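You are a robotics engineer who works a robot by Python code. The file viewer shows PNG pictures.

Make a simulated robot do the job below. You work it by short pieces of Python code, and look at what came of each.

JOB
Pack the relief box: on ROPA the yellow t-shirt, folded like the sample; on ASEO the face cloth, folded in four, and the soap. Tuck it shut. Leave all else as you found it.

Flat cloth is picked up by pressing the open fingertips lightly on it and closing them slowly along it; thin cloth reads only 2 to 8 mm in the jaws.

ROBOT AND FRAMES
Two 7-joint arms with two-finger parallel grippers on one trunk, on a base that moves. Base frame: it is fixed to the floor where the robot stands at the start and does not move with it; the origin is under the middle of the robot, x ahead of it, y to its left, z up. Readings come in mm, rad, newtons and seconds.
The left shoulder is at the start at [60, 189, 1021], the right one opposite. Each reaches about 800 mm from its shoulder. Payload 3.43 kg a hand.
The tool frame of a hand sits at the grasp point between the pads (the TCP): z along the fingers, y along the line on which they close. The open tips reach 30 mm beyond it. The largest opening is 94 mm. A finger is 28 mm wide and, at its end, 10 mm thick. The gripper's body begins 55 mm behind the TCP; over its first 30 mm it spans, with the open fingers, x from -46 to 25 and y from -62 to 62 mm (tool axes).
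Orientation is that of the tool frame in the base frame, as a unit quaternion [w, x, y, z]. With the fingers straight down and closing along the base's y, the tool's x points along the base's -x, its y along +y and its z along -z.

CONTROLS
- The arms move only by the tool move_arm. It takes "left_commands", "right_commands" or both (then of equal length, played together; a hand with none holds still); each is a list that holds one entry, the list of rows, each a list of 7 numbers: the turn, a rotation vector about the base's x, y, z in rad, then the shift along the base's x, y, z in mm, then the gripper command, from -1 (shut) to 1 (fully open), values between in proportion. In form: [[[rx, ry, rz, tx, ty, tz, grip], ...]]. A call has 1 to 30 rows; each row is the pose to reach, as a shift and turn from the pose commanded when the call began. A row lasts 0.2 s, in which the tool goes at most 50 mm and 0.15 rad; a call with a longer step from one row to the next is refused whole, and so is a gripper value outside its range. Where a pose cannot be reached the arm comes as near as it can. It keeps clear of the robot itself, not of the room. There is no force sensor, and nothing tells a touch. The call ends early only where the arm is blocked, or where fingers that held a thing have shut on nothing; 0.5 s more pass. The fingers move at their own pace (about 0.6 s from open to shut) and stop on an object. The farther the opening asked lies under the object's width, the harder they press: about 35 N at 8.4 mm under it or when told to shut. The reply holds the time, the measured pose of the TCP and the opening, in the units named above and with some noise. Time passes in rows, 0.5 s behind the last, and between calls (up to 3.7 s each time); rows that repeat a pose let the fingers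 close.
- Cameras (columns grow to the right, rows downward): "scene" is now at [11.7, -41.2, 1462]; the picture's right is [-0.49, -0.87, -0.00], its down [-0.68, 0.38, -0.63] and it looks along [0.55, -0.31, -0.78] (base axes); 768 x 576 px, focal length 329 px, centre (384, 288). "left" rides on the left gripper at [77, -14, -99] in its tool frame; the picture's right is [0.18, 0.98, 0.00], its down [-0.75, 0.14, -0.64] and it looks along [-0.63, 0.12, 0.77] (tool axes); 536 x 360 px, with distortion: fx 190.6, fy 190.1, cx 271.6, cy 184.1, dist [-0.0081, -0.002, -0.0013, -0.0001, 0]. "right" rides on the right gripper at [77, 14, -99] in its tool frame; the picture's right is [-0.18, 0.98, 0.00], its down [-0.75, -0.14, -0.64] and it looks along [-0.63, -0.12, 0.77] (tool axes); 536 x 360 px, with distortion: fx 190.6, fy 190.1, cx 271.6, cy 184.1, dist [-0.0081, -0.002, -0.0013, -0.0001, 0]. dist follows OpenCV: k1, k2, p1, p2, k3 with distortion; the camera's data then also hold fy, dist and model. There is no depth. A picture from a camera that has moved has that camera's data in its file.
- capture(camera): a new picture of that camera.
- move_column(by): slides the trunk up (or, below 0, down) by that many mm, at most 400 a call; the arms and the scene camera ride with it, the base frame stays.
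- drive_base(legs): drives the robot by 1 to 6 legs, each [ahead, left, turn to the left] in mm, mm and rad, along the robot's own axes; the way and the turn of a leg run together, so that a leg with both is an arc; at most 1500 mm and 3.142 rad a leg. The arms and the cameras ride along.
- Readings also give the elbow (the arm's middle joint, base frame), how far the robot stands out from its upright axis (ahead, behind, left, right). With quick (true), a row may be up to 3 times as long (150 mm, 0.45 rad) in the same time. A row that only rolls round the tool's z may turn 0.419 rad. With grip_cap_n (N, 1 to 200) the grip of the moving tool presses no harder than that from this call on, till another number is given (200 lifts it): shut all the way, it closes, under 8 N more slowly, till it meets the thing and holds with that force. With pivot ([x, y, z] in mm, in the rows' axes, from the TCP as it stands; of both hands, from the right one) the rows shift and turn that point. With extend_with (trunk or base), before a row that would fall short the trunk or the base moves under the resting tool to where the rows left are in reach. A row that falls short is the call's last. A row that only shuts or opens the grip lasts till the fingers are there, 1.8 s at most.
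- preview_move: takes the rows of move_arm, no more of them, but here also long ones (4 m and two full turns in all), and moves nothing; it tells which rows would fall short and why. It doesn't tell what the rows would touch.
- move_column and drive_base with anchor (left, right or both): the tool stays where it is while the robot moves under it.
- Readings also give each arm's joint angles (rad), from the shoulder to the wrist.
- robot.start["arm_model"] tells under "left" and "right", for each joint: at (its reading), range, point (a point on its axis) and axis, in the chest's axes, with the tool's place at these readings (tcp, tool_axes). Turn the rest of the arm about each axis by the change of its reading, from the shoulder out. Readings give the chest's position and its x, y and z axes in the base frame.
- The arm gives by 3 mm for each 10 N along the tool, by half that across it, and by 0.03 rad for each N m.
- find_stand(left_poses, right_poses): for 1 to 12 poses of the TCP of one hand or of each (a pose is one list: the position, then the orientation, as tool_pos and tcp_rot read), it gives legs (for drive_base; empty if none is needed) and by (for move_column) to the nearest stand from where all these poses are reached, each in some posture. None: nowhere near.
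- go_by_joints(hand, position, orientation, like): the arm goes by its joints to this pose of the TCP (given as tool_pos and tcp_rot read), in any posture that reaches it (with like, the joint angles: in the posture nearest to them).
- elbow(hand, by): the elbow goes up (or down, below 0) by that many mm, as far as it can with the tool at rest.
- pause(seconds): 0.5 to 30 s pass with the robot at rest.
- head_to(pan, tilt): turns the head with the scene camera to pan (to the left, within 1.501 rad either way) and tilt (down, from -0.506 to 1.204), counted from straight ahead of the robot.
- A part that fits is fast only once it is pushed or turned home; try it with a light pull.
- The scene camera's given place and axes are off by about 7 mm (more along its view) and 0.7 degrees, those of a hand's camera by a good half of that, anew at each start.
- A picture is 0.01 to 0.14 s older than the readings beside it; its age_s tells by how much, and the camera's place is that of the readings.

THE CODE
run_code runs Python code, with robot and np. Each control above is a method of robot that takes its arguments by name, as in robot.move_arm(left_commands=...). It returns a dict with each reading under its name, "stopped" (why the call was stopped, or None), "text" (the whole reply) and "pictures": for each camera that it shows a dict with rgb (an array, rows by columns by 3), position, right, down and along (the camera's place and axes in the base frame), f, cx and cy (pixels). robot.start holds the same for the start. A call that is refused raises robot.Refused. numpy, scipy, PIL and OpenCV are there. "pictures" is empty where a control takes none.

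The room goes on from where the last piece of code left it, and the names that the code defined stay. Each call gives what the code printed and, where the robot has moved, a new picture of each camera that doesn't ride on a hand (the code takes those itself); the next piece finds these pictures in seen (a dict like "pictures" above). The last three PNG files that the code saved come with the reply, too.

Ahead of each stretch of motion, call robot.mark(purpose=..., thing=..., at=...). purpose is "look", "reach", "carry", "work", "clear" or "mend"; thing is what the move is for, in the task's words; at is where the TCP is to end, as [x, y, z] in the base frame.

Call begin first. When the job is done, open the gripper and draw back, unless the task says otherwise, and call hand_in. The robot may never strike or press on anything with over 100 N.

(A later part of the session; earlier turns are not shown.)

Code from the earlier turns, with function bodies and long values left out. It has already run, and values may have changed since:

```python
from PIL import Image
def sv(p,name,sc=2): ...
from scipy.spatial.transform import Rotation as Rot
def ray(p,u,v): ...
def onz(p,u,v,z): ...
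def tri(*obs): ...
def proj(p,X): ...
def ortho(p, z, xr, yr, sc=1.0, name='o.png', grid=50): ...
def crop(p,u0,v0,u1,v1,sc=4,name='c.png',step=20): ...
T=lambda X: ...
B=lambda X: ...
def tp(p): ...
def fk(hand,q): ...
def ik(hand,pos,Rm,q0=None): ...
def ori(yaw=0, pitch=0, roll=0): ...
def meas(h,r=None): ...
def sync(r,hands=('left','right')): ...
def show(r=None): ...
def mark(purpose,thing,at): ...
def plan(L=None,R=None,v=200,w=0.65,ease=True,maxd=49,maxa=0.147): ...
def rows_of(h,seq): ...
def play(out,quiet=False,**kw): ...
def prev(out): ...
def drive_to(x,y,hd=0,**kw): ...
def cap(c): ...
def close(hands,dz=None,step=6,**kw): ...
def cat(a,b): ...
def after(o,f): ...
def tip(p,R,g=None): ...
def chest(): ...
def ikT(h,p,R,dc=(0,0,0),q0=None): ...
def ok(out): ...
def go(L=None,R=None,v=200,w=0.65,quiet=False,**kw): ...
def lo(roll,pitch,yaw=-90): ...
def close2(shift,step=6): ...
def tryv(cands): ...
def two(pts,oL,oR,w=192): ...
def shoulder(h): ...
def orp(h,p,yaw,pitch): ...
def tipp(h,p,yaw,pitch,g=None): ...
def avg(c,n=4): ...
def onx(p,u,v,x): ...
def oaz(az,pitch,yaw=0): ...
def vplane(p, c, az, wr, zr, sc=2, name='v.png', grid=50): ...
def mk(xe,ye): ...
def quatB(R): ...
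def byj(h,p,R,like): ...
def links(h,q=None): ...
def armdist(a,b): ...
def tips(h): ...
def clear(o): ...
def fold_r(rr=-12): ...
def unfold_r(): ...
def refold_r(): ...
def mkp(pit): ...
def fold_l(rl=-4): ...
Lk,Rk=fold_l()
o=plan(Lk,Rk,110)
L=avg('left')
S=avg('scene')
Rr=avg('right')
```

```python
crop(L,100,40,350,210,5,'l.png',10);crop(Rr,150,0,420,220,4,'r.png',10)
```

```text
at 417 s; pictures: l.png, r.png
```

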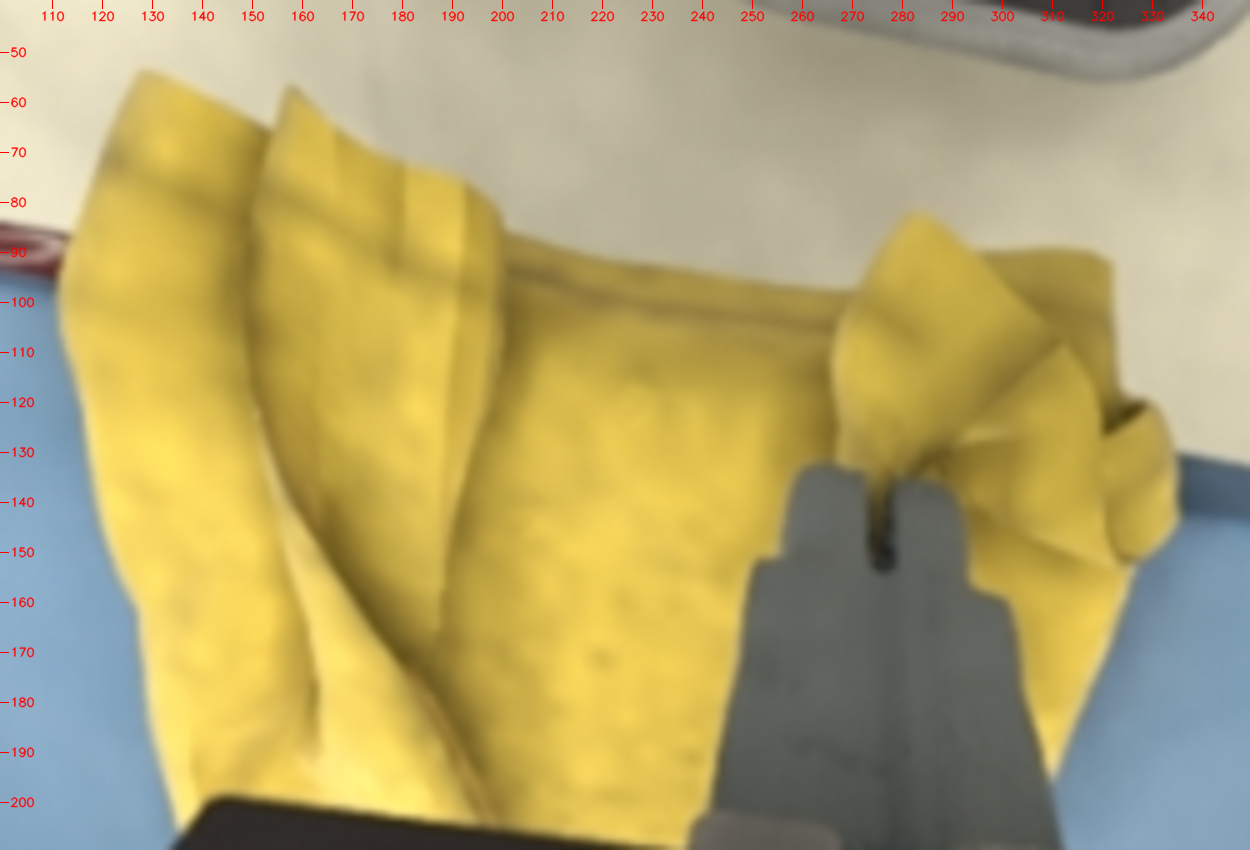

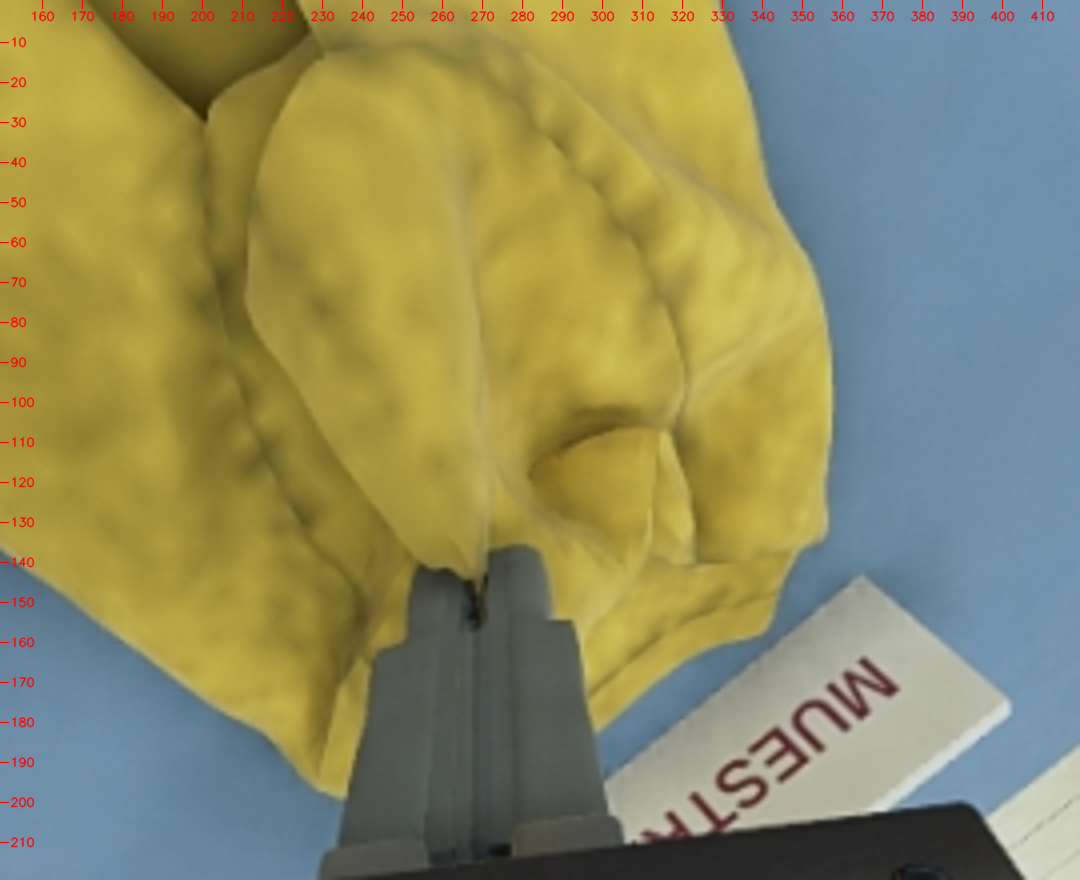

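```python
R1=Rot.from_euler('x',22,degrees=True).as_matrix()@orp('right',(616,66),-24,10);R2=ori(0,0,-4)
Rk=[tip((616,65,836),R1,0),tip((616,64,836),R1,16),tip((603,32,834),R1,20),tip((590,5,895),Rot.from_euler('x',10,degrees=True).as_matrix()@orp('right',(590,5),-12,8),35),((560,-90,980),ori(0,4,0),42)]
Lk=[tip((313,136,818),R2,0),tip((313,135,818),R2,16),tip((310,104,819),R2,18),tip((335,115,862),ori(0,0,-2),35),((400,260,960),ori(0,0,0),42)]
o=tryv([(Lk,Rk,[60,4,70,140,200])]);clear(o)
```

```text
0 ok
[(194, np.float64(0.45), np.float64(1.3)), (195, np.float64(0.46), np.float64(1.31)), (196, np.float64(0.46), np.float64(1.32)), (196, np.float64(0.47), np.float64(1.32)), (191, np.float64(0.5), np.float64(1.31)), (182, np.float64(0.56), np.float64(1.3)), (179, np.float64(0.58), np.float64(1.28)), (176, np.float64(0.6), np.float64(1.22)), (173, np.float64(0.63), np.float64(1.14)), (175, np.float64(0.68), np.float64(1.08)), (191, np.float64(0.69), np.float64(1.04)), (220, np.float64(0.67), np.float64(1.0)), (260, np.float64(0.66), np.float64(0.97)), (309, np.float64(0.71), np.float64(0.95)), (333, np.float64(0.79), np.float64(0.94))]
at 417 s; pictures: scene
```

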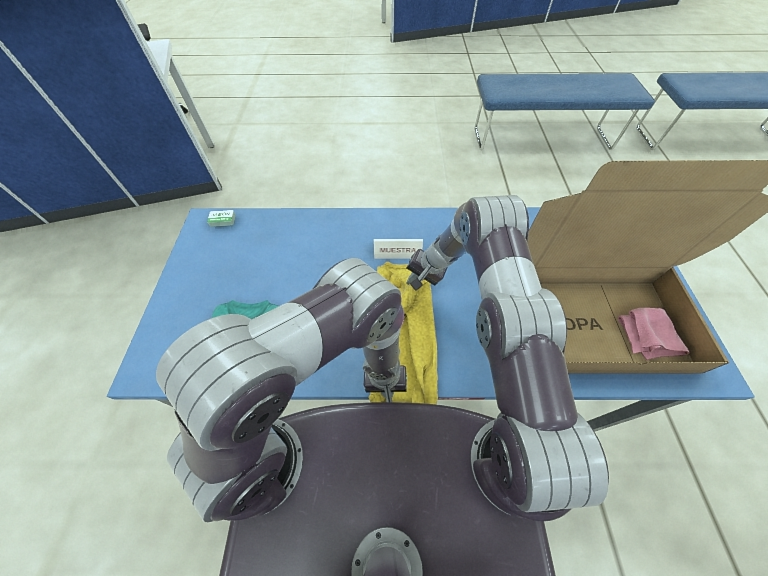

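```python
Lk[-1]=((345,175,925),ori(0,0,-4),42)
o=tryv([(Lk,Rk,[60,4,70,140,200])])
mark('clear','yellow t-shirt',Rk[-1][0]);play(o)
L=avg('left');S=avg('scene');Rr=avg('right');crop(L,100,0,350,200,5,'l.png',10);sv(Rr,'r.png');ortho(S,808,(250,780),(-100,380),2.2,'o.png',50)
```

```text
0 ok
t 419.5 stopped None chest [  65.142  145.471 1237.5  ] hd 0.0015990221621055012
  left [344.  174.2 924.8] err [-1.  -0.8 -0.2] rot err 0.004 gap 40.8 q [-0.586, 0.408, 0.846, 1.871, 1.932, 0.061, -1.346]
  right [559.8 -90.4 979.9] err [-0.2 -0.4 -0.1] rot err 0.005 gap 41.0 q [0.112, 0.925, -0.066, 1.812, 0.03, 0.4, -0.141]
at 420 s; pictures: scene, l.png, r.png, o.png
```

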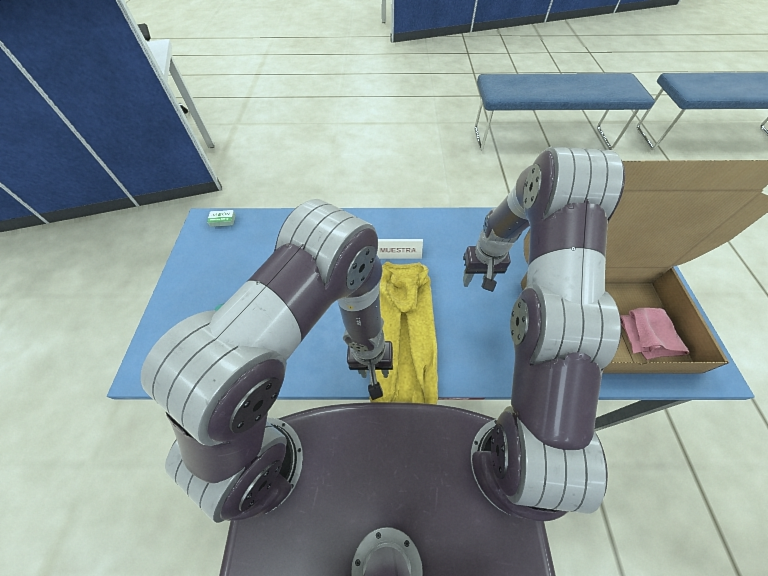

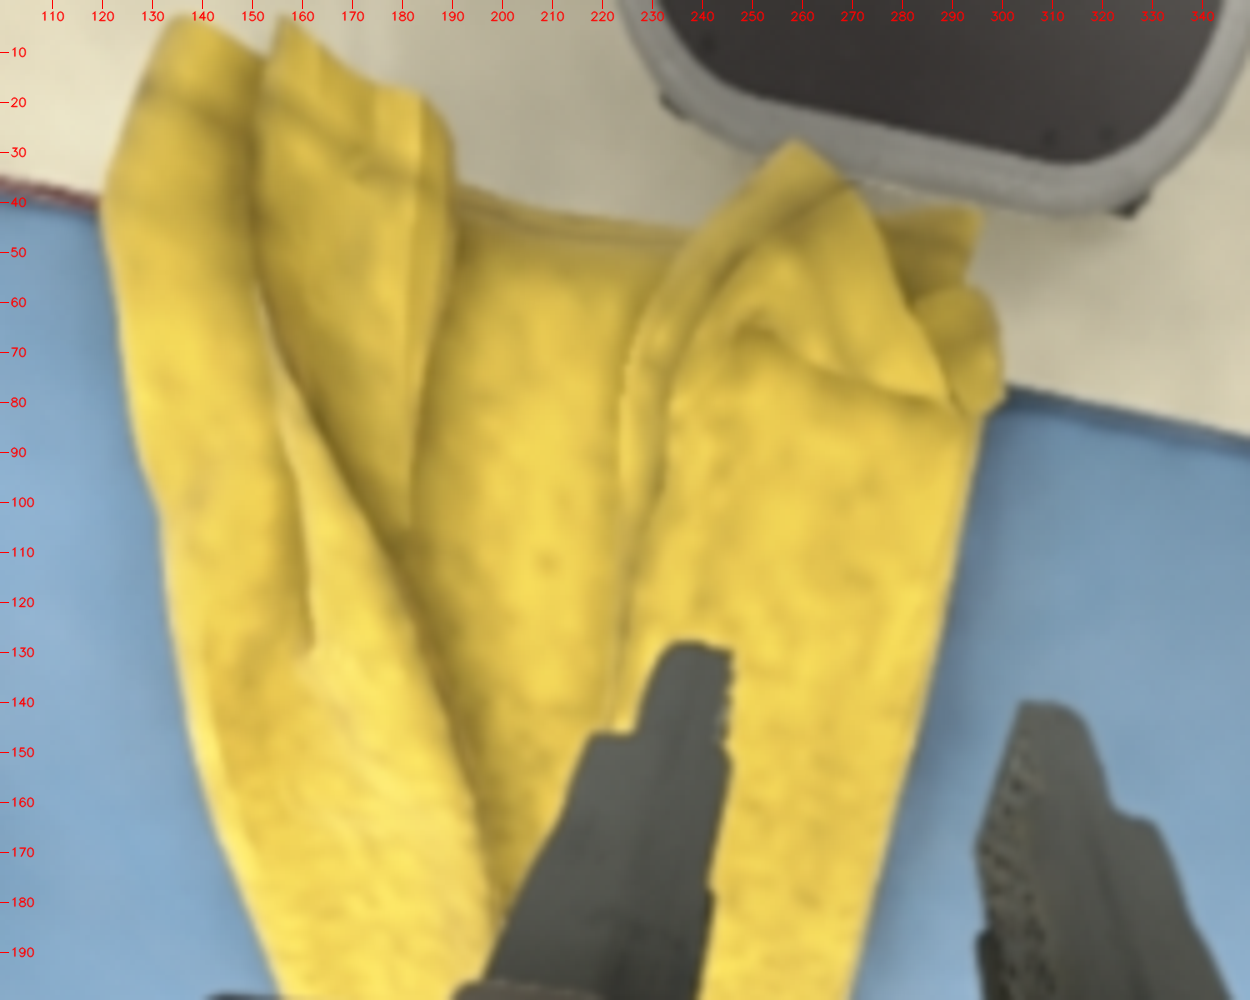

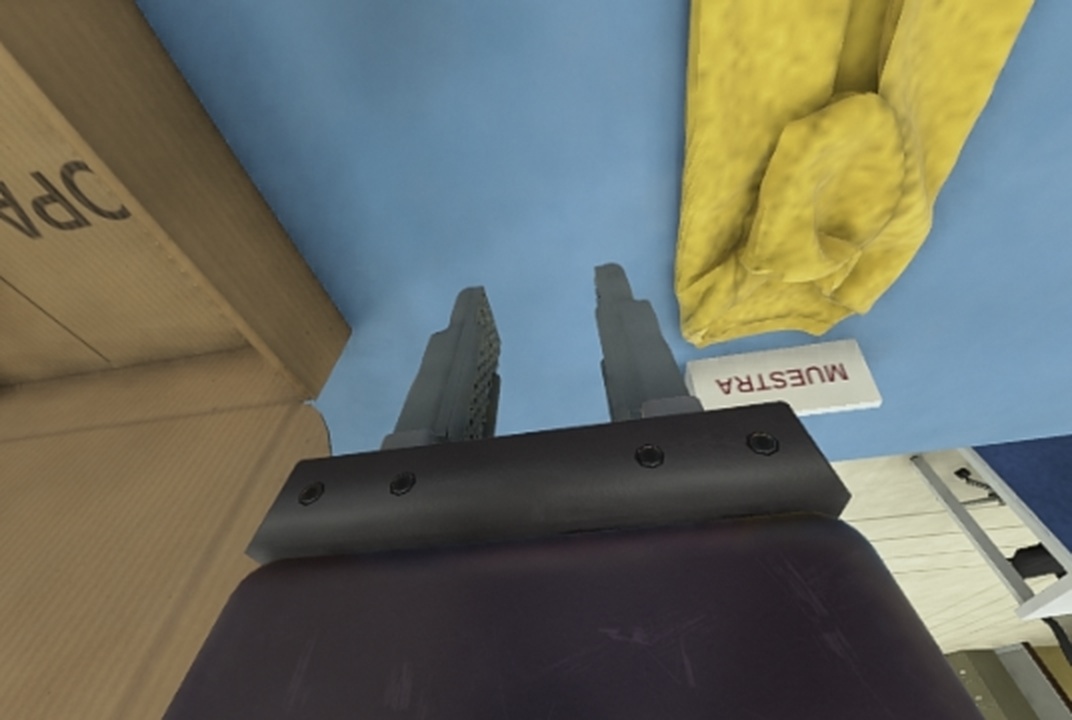

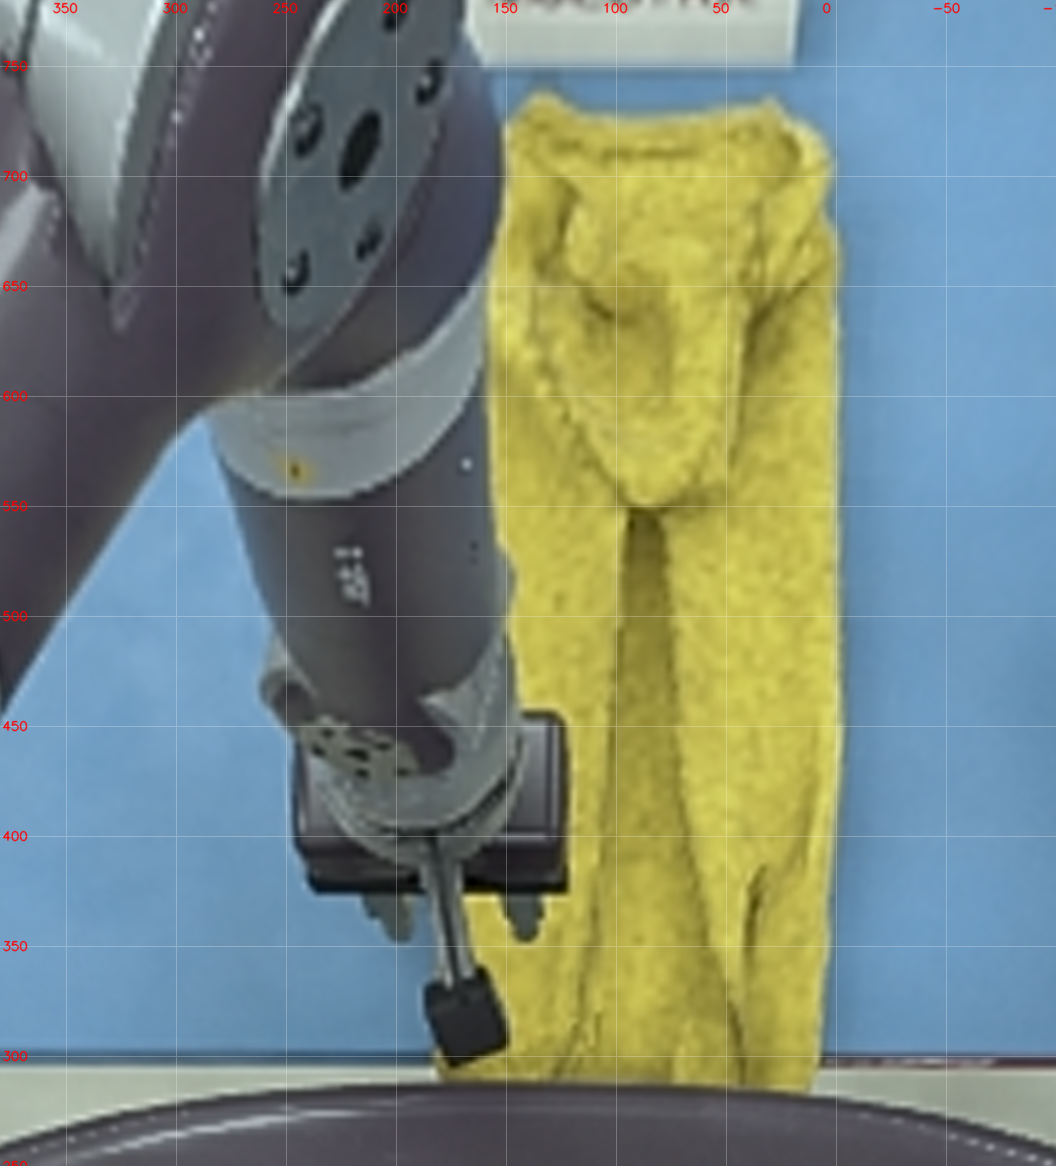

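```python
La=L
mark('reach','yellow t-shirt hem corner',(288,118,925))
drive_to(10,92)
L=avg('left');S=avg('scene');Rr=avg('right');crop(L,180,40,430,220,5,'l.png',10);ortho(S,808,(240,780),(-100,300),2.2,'o.png',50);sv(Rr,'r.png')
```

```text
t 421.1 stopped None chest [  13.945   89.891 1237.7  ] hd -0.004400977837894504
  left [293.8 118.4 924.7] err [0. 0. 0.] rot err 0.000 gap 40.8 q [-0.586, 0.415, 0.838, 1.873, 1.93, 0.059, -1.344]
  right [ 509.6 -146.   980.1] err [0. 0. 0.] rot err 0.000 gap 41.0 q [0.112, 0.927, -0.066, 1.808, 0.026, 0.401, -0.14]
at 421 s; pictures: scene, l.png, o.png, r.png
```

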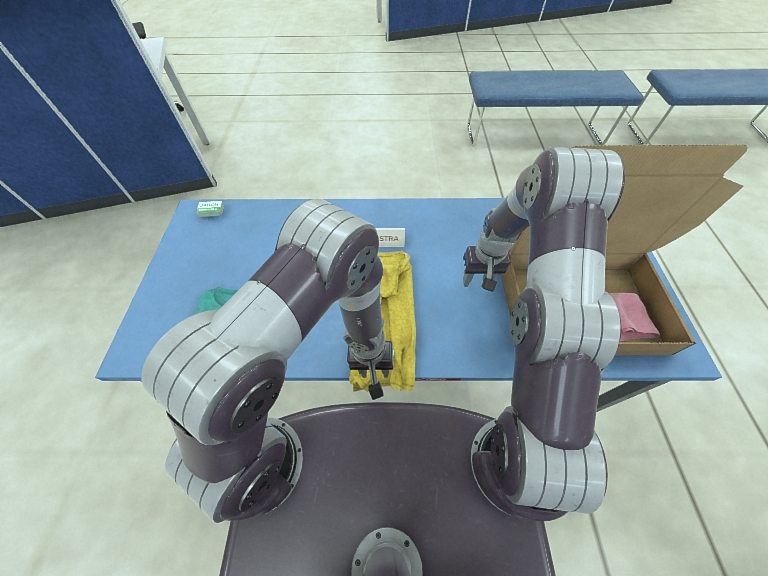

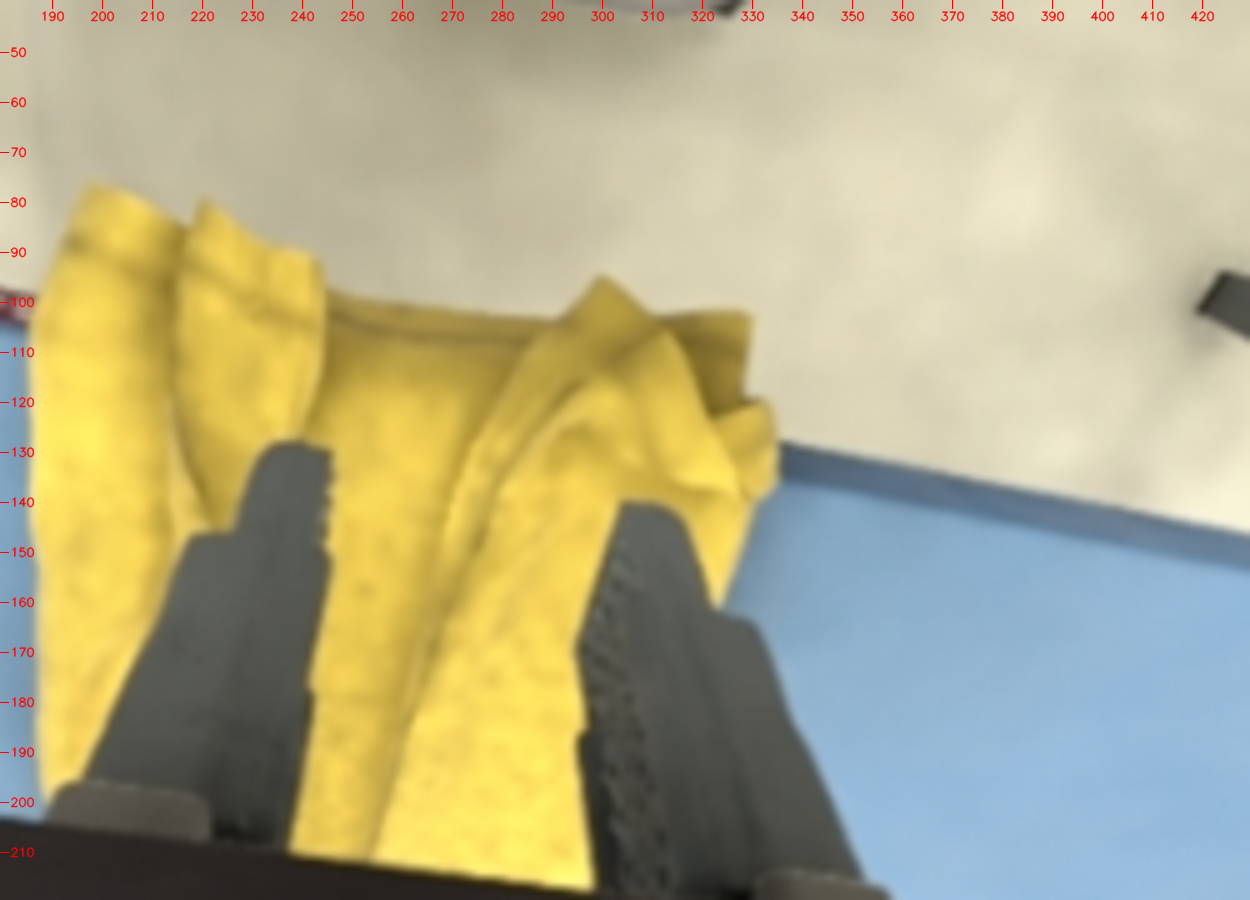

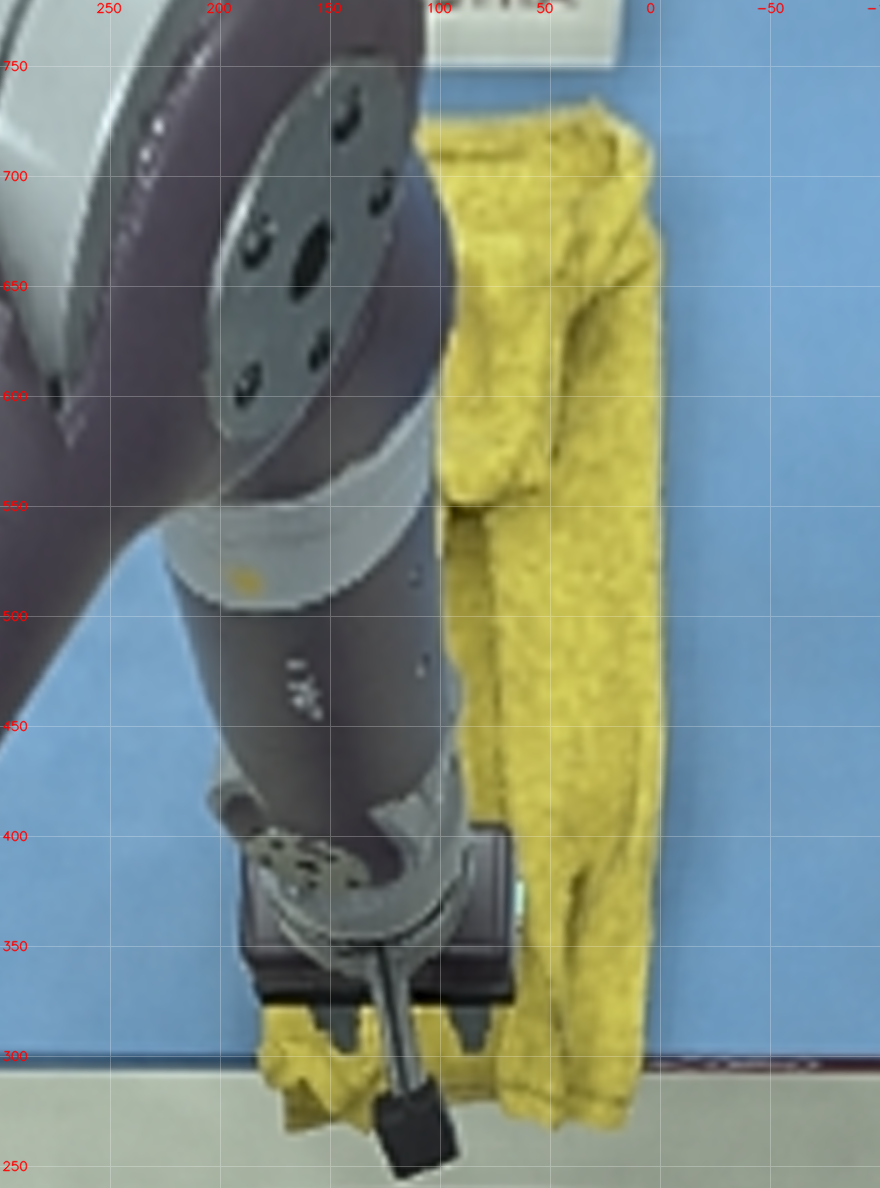

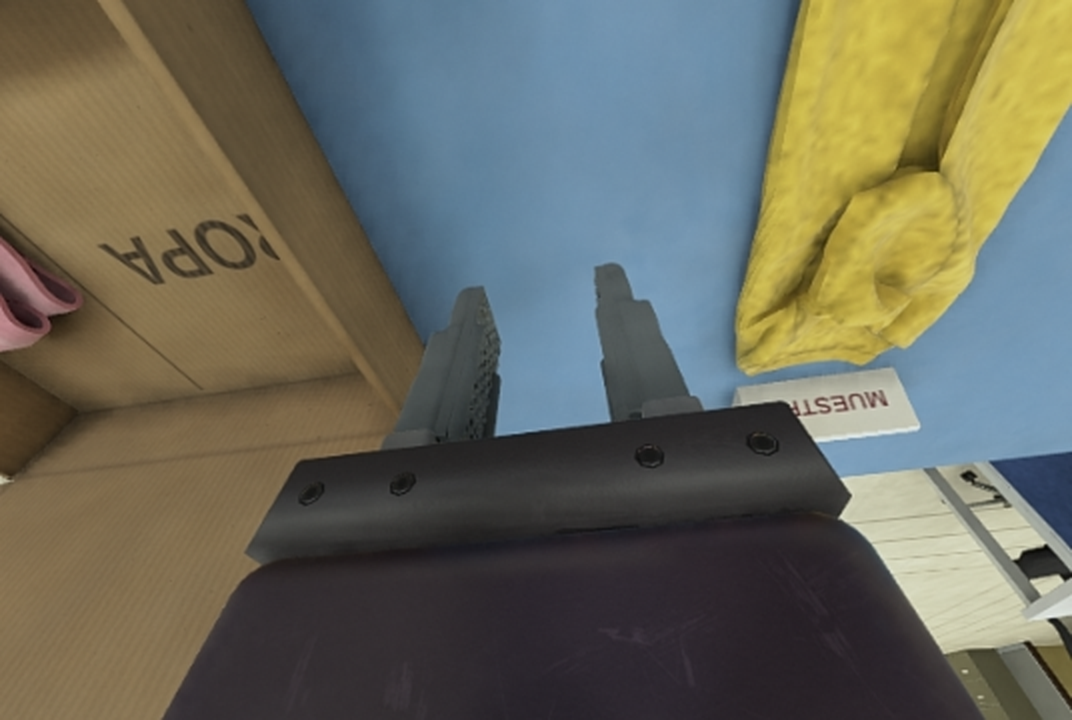

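```python
for k,(a,b) in {'tip':((300,94.5),(258.5,27.5)),'bottom corner':((329.5,102),(295.5,41)),'lobe':((331,119),(293,57)),'kink':((327.5,138.5),(290,82)),'Rflap a':((198,76),(135,2)),'Rflap b':((220.5,79.5),(157,3)),'Rflap c':((243,91),(184,18)),'dent':((295,124),(249,64)),'tableedge':((336,128),(301,76.5))}.items():
    p,e=tri((L,*a),(La,*b));print(k,np.round(p),np.round(e,1))
```

```text
tip [274. 140. 791.] [0.2 0.2]
bottom corner [277. 178. 781.] [0.1 0.1]
lobe [288. 178. 809.] [0.8 0.8]
kink [308. 180. 818.] [0.8 0.8]
Rflap a [276.  26. 796.] [0.5 0.5]
Rflap b [272.  53. 807.] [0.3 0.3]
Rflap c [278.  78. 811.] [0.6 0.6]
dent [300. 139. 816.] [1.5 1.5]
tableedge [304. 192. 793.] [2.3 2.3]
at 421 s; pictures: none, as the robot has not moved
```

```python
mark('reach','yellow t-shirt shoulders',(690,165,905))
go([((330,150,975),ori(0,0,-4),45)],[((470,-110,985),ori(0,0,0),45)],170)
drive_to(155,92)
byj('left',(675,178,915),ori(-90,0,-5),[-0.2,1.2,0,1.4,0.2,0.5,-1.5])
o=tryv([(None,[((675,-2,915),ori(90,0,5),45)],170)])
play(o)
L=avg('left');S=avg('scene');Rr=avg('right');sv(L,'l.png');sv(Rr,'r.png');ortho(S,808,(400,800),(-100,300),2.2,'o.png',50)
```

```text
t 422.9 stopped None chest [  14.582   90.469 1237.7  ] hd -0.004400977837894504
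  left [330.2 150.4 975.3] err [0.2 0.4 0.3] rot err 0.007 gap 43.7 q [-0.422, 0.768, -0.061, 2.41, 1.585, 0.061, -1.161]
  right [ 469.1 -108.9  984.9] err [-0.9  1.1 -0.1] rot err 0.003 gap 43.9 q [0.026, 0.845, -0.03, 1.93, 0.002, 0.394, -0.03]
t 424.9 stopped None chest [ 155.058   90.277 1237.4  ] hd 0.0015990221621055012
  left [470.2 151.5 975.4] err [0. 0. 0.] rot err 0.000 gap 43.7 q [-0.422, 0.768, -0.061, 2.41, 1.585, 0.061, -1.162]
  right [ 610.  -107.   984.9] err [0. 0. 0.] rot err 0.000 gap 43.9 q [0.026, 0.843, -0.03, 1.932, 0.002, 0.394, -0.031]
ik [-0.18  1.14  0.01  1.47  0.17  0.51 -1.54] 1.3872723858917865e-06 2.9295575329381177e-09
t 427.5 stopped None chest [ 155.512   90.485 1237.4  ] hd 0.0015990221621055012
  left [675.3 177.5 915.2] err [ 0.3 -0.5  0.2] rot err 0.002 gap 43.7 q [-0.183, 1.255, -0.225, 1.595, 0.175, 0.506, -1.541]
  right [ 610.1 -106.9  984.8] err [ 0.1  0.2 -0.1] rot err 0.000 gap 43.9 q [0.026, 0.843, -0.03, 1.932, 0.002, 0.393, -0.031]
0 ok
t 431.1 stopped None chest [ 155.954   91.105 1237.6  ] hd 0.0015990221621055012
  left [675.4 177.8 915.1] err [ 0.4 -0.2  0.1] rot err 0.003 gap 43.7 q [-0.183, 1.255, -0.225, 1.597, 0.176, 0.504, -1.541]
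  right [675.5  -3.7 914.7] err [ 0.5 -1.7 -0.3] rot err 0.005 gap 43.9 q [-0.164, 1.152, -0.026, 1.504, 0.173, 0.499, -1.555]
at 431 s; pictures: scene, l.png, r.png, o.png
```

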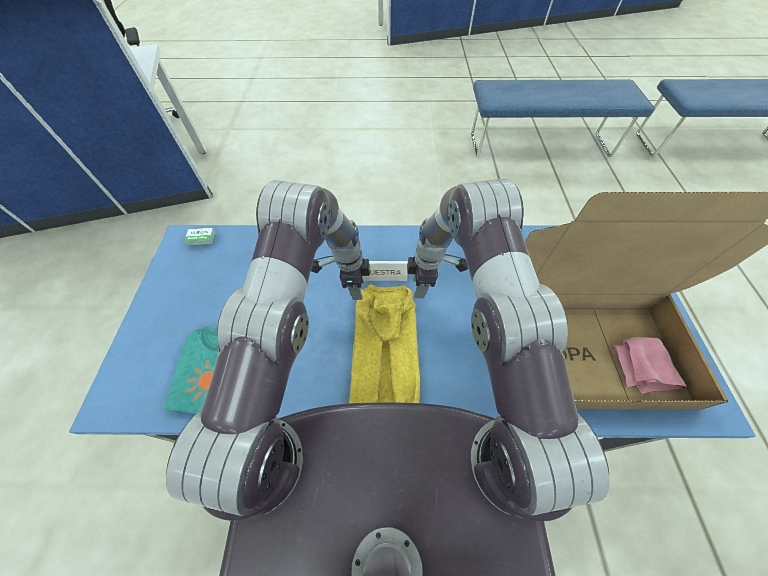

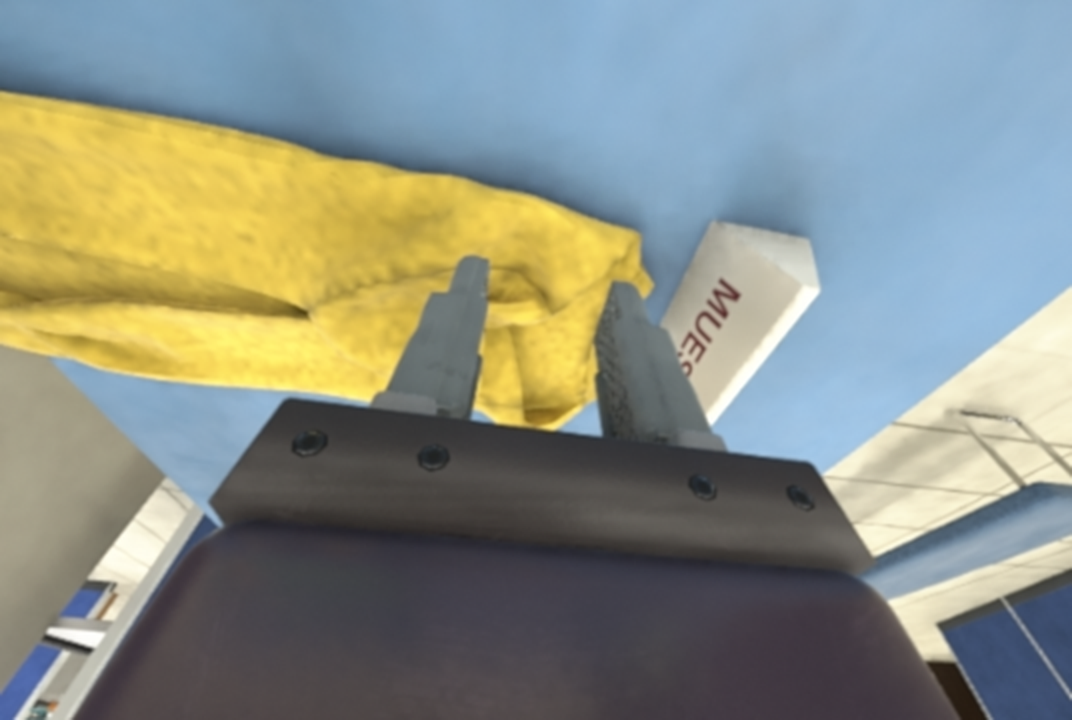

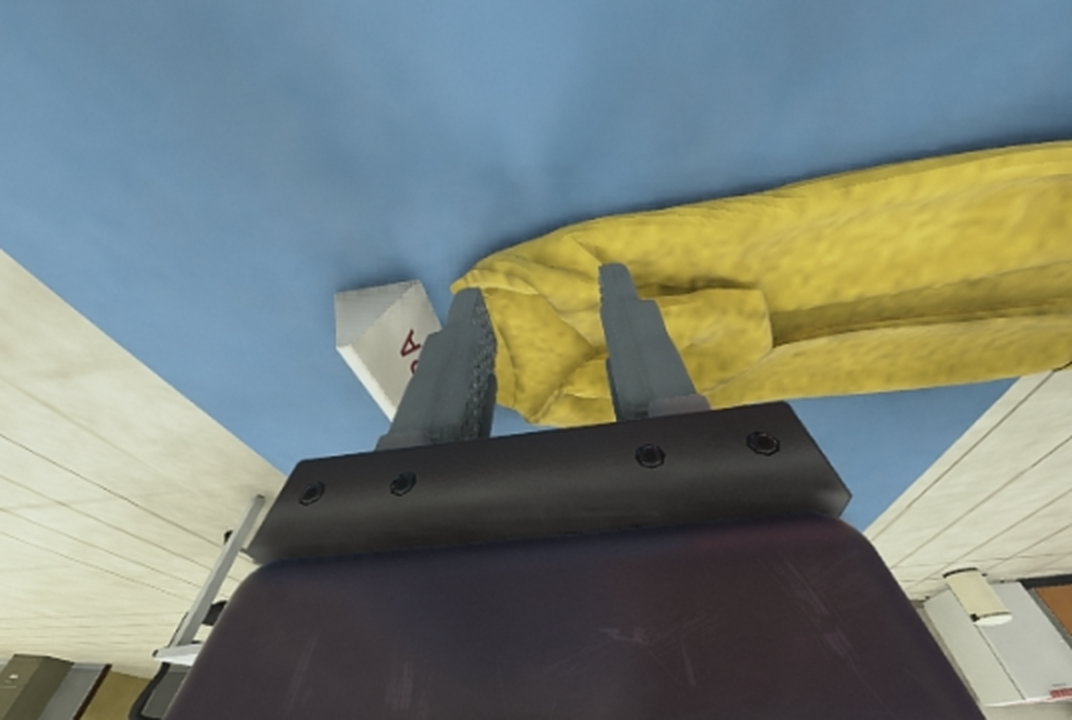

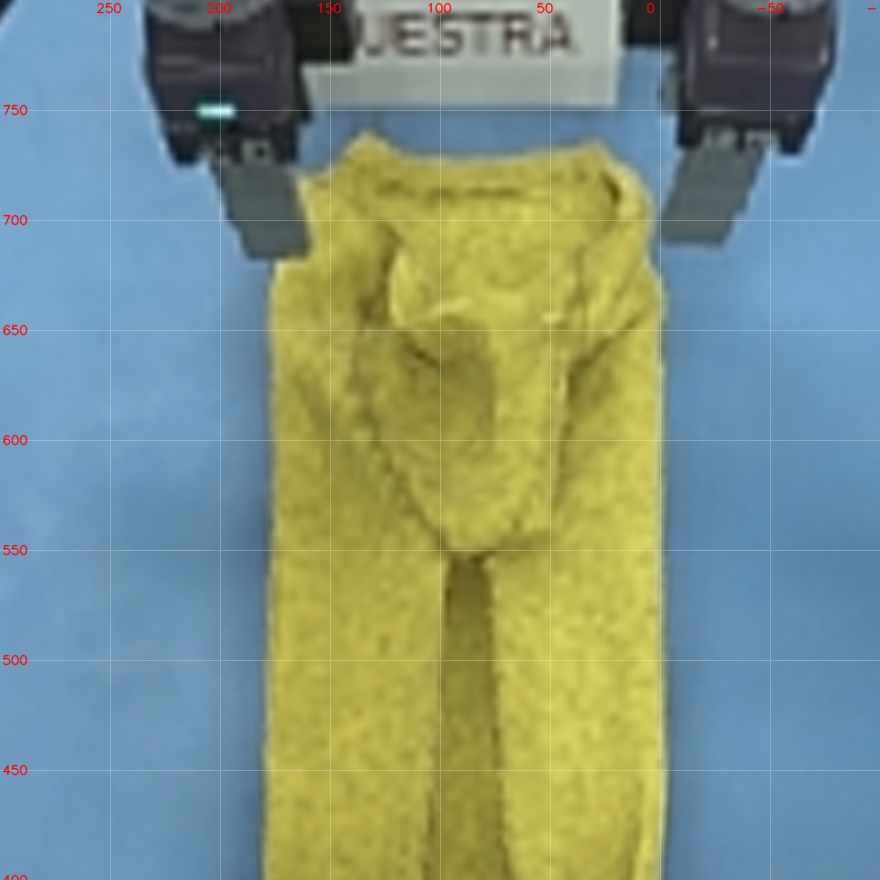

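```python
a=ortho(L,808,(620,790),(70,230),4,None,10);b=ortho(Rr,808,(620,790),(-50,110),4,None,10);Image.fromarray(np.hstack([a,b])).save('o2.png')
crop(L,220,80,380,220,7,'l.png',10);crop(Rr,190,90,350,220,7,'r.png',10)
```

```text
at 431 s; pictures: o2.png, l.png, r.png
```

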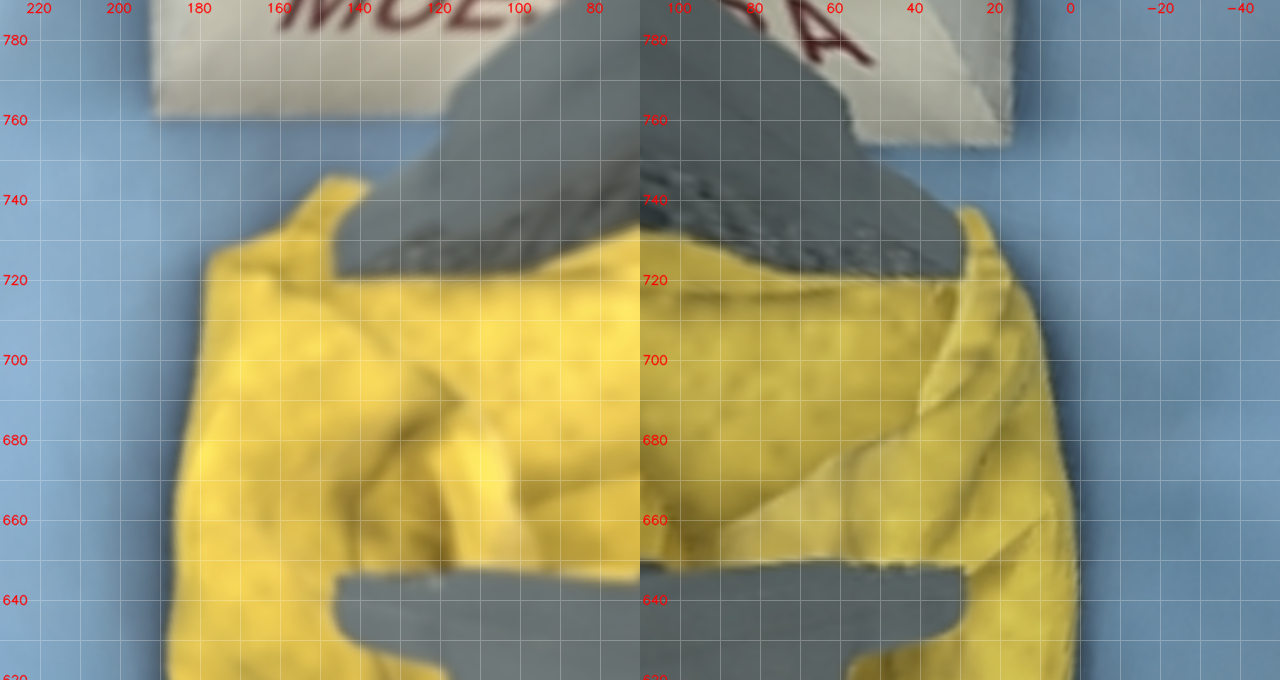

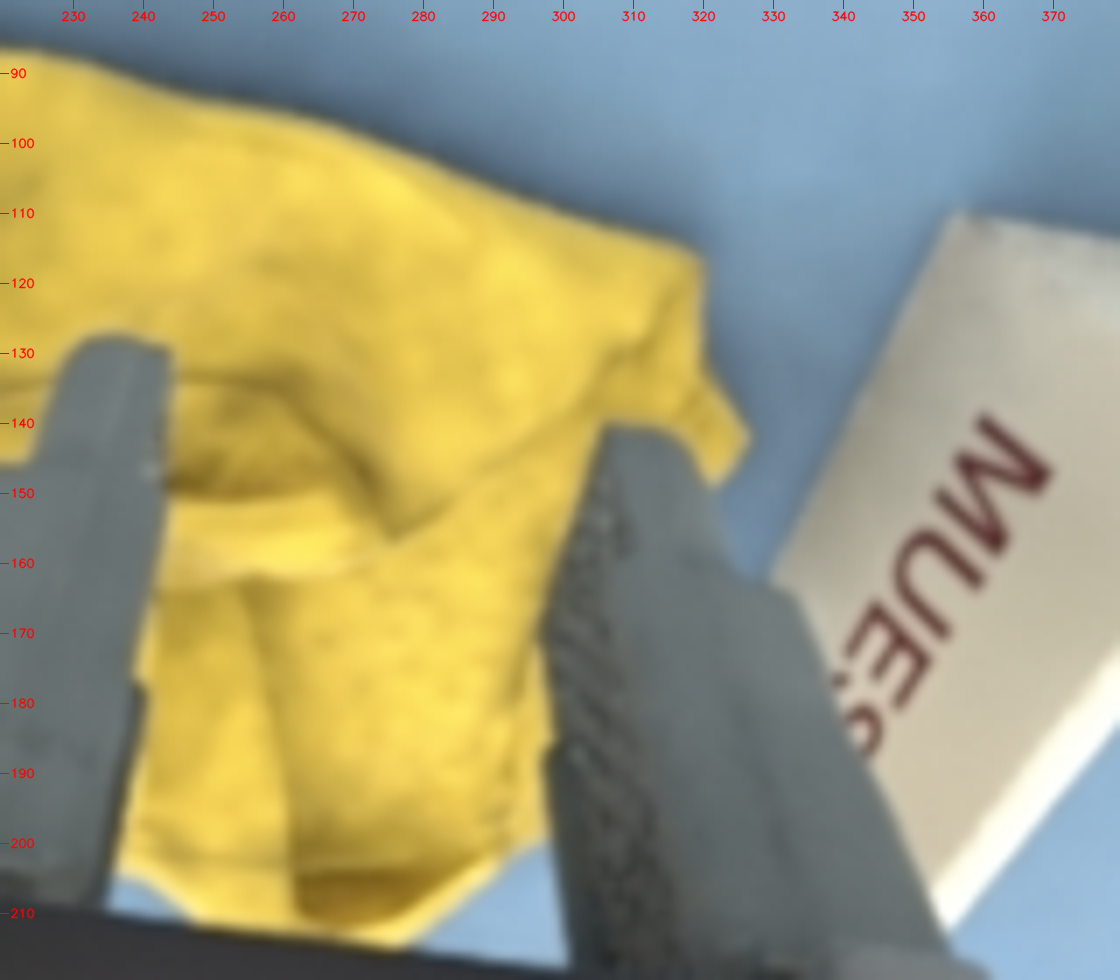

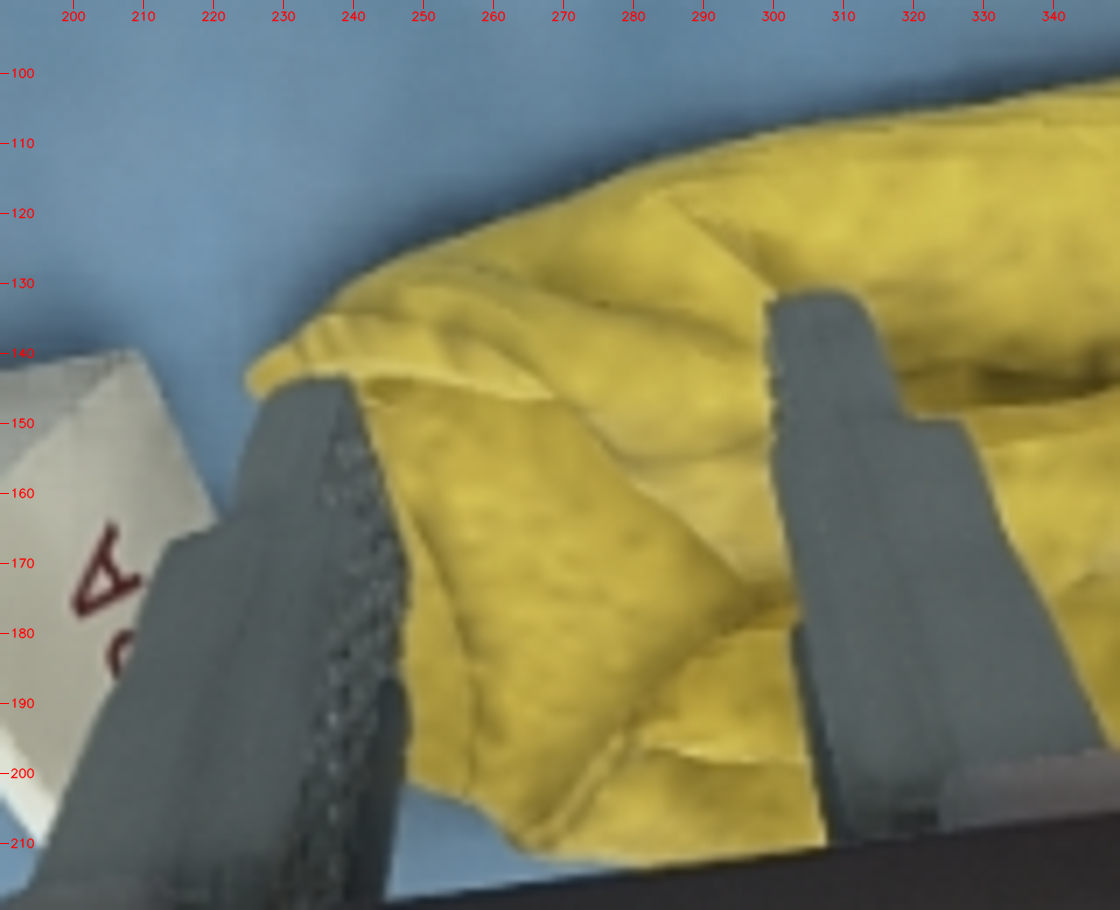

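```python
RL=ori(-90,-6,-5);RR=ori(90,-6,5)
o=plan([tip((711,166,840),RL,47),tip((712,166,806),RL,47)],[tip((706,21,840),RR,47),tip((707,21,804.5),RR,47)],[110,55])
o=after(o,lambda:close2({'left':(-5,0,1),'right':(-5,0,1)}));ok(o);clear({h:s[:6] for h,s in o.items()})
mark('reach','yellow t-shirt shoulders',o['left'][-1][0]);play(o)
L=avg('left');Rr=avg('right');crop(L,190,70,380,220,6,'l.png',10);crop(Rr,170,70,360,220,6,'r.png',10)
```

```text
[(170, np.float64(1.34), np.float64(1.23)), (155, np.float64(1.48), np.float64(1.38)), (150, np.float64(1.58), np.float64(1.48)), (150, np.float64(1.62), np.float64(1.53)), (150, np.float64(1.66), np.float64(1.57)), (150, np.float64(1.68), np.float64(1.59))]
t 441.2 stopped None chest [ 155.976   91.202 1237.6  ] hd 0.0015990221621055012
  left [710.8 168.6 837.6] err [0.6 0.  0.9] rot err 0.000 gap 7.9 q [-0.182, 1.641, -0.257, 1.037, 0.143, 0.813, -1.499]
  right [706.2  17.5 835.5] err [ 1.1 -0.9  0.3] rot err 0.004 gap 2.9 q [-0.185, 1.552, -0.105, 1.0, 0.152, 0.782, -1.499]
at 441 s; pictures: scene, l.png, r.png
```

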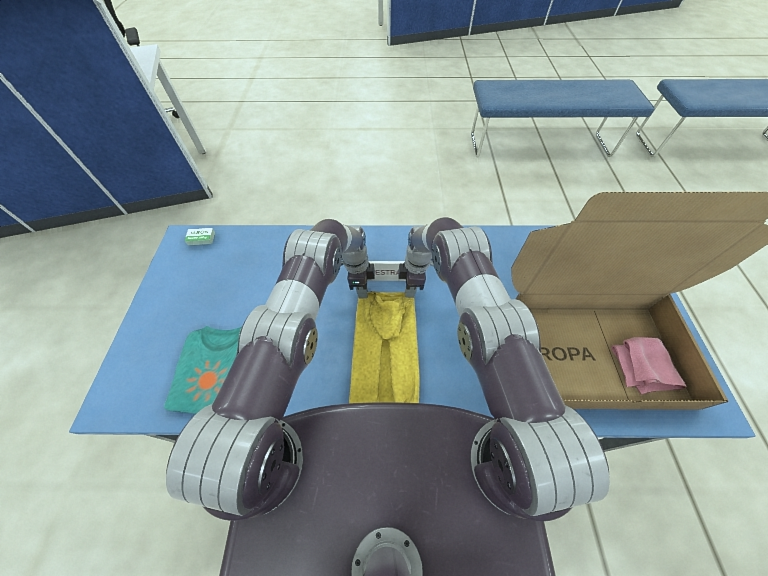

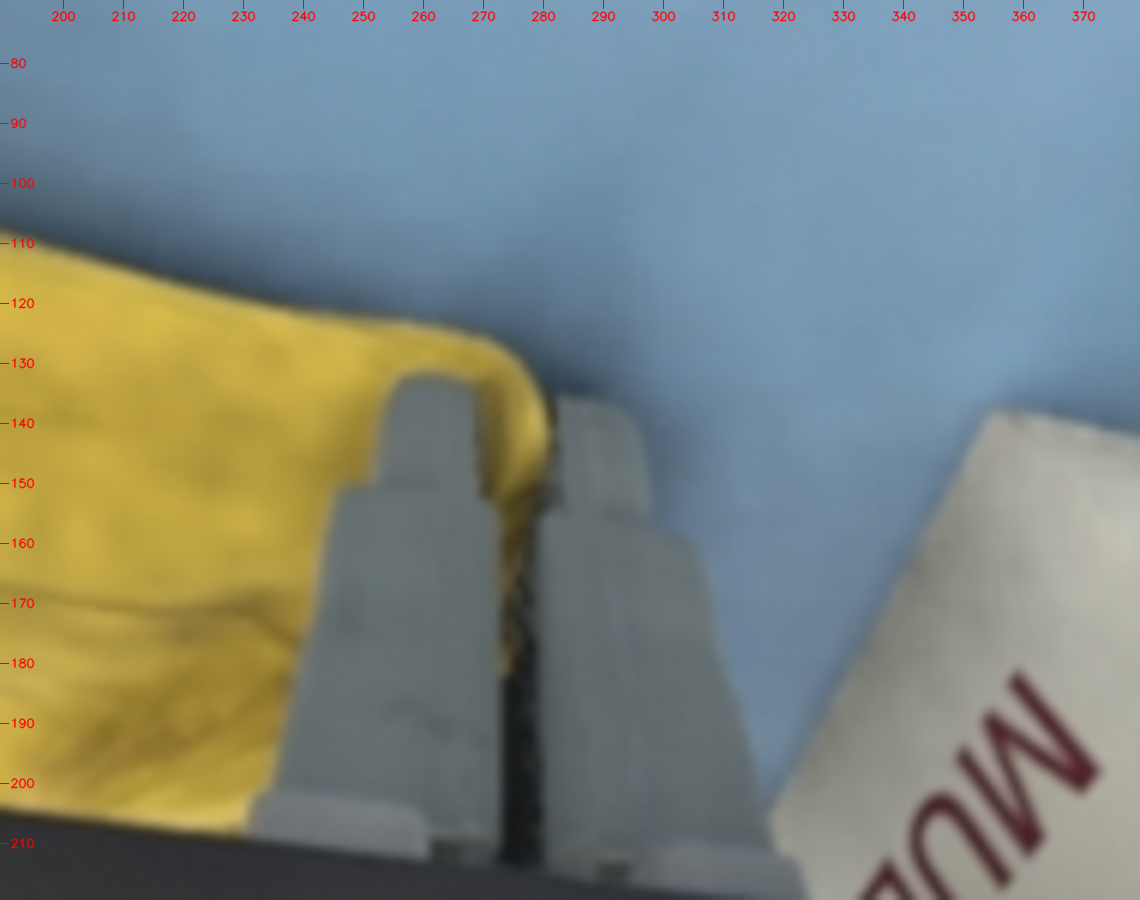

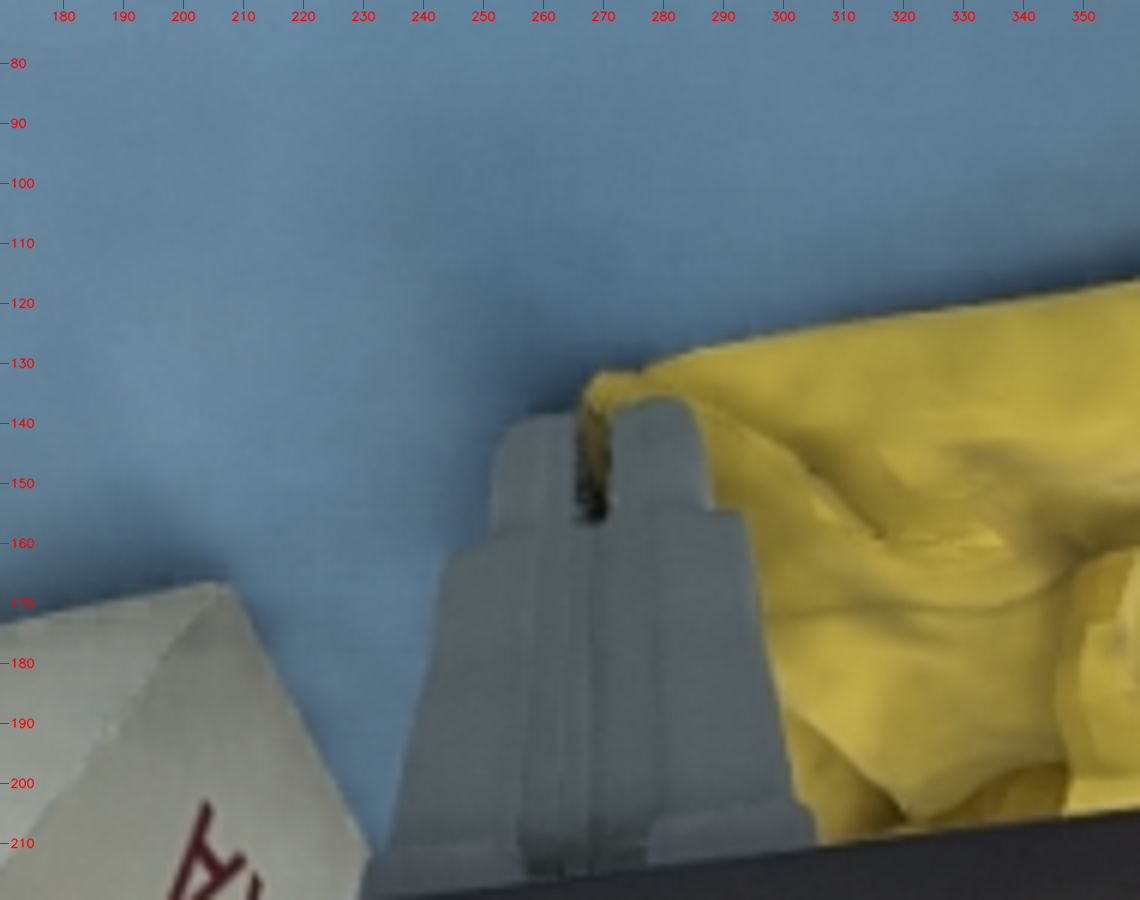

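```python
RL=ori(-90,-6,-5);RR=ori(90,-6,5)
o=tryv([([tip((703,166,835),RL,0),tip((690,166,875),RL,0)],[tip((698,21,833),RR,0),tip((685,21,873),RR,0)],80)])
mark('work','yellow t-shirt',(305,166,860));play(o)
L=avg('left');Rr=avg('right');sv(L,'l.png');sv(Rr,'r.png');S=avg('scene');crop(S,335,270,435,370,9,'c.png',10)
```

```text
0 ok
t 442.6 stopped None chest [ 156.073   91.181 1237.5  ] hd 0.0015990221621055012
  left [693.1 168.7 905.2] err [-0.1  0.1  0.5] rot err 0.000 gap 4.3 q [-0.188, 1.375, -0.227, 1.333, 0.154, 0.75, -1.506]
  right [688.1  16.8 903. ] err [-0.  -1.6  0.3] rot err 0.004 gap 2.9 q [-0.19, 1.281, -0.054, 1.276, 0.162, 0.726, -1.508]
at 443 s; pictures: scene, l.png, r.png, c.png
```

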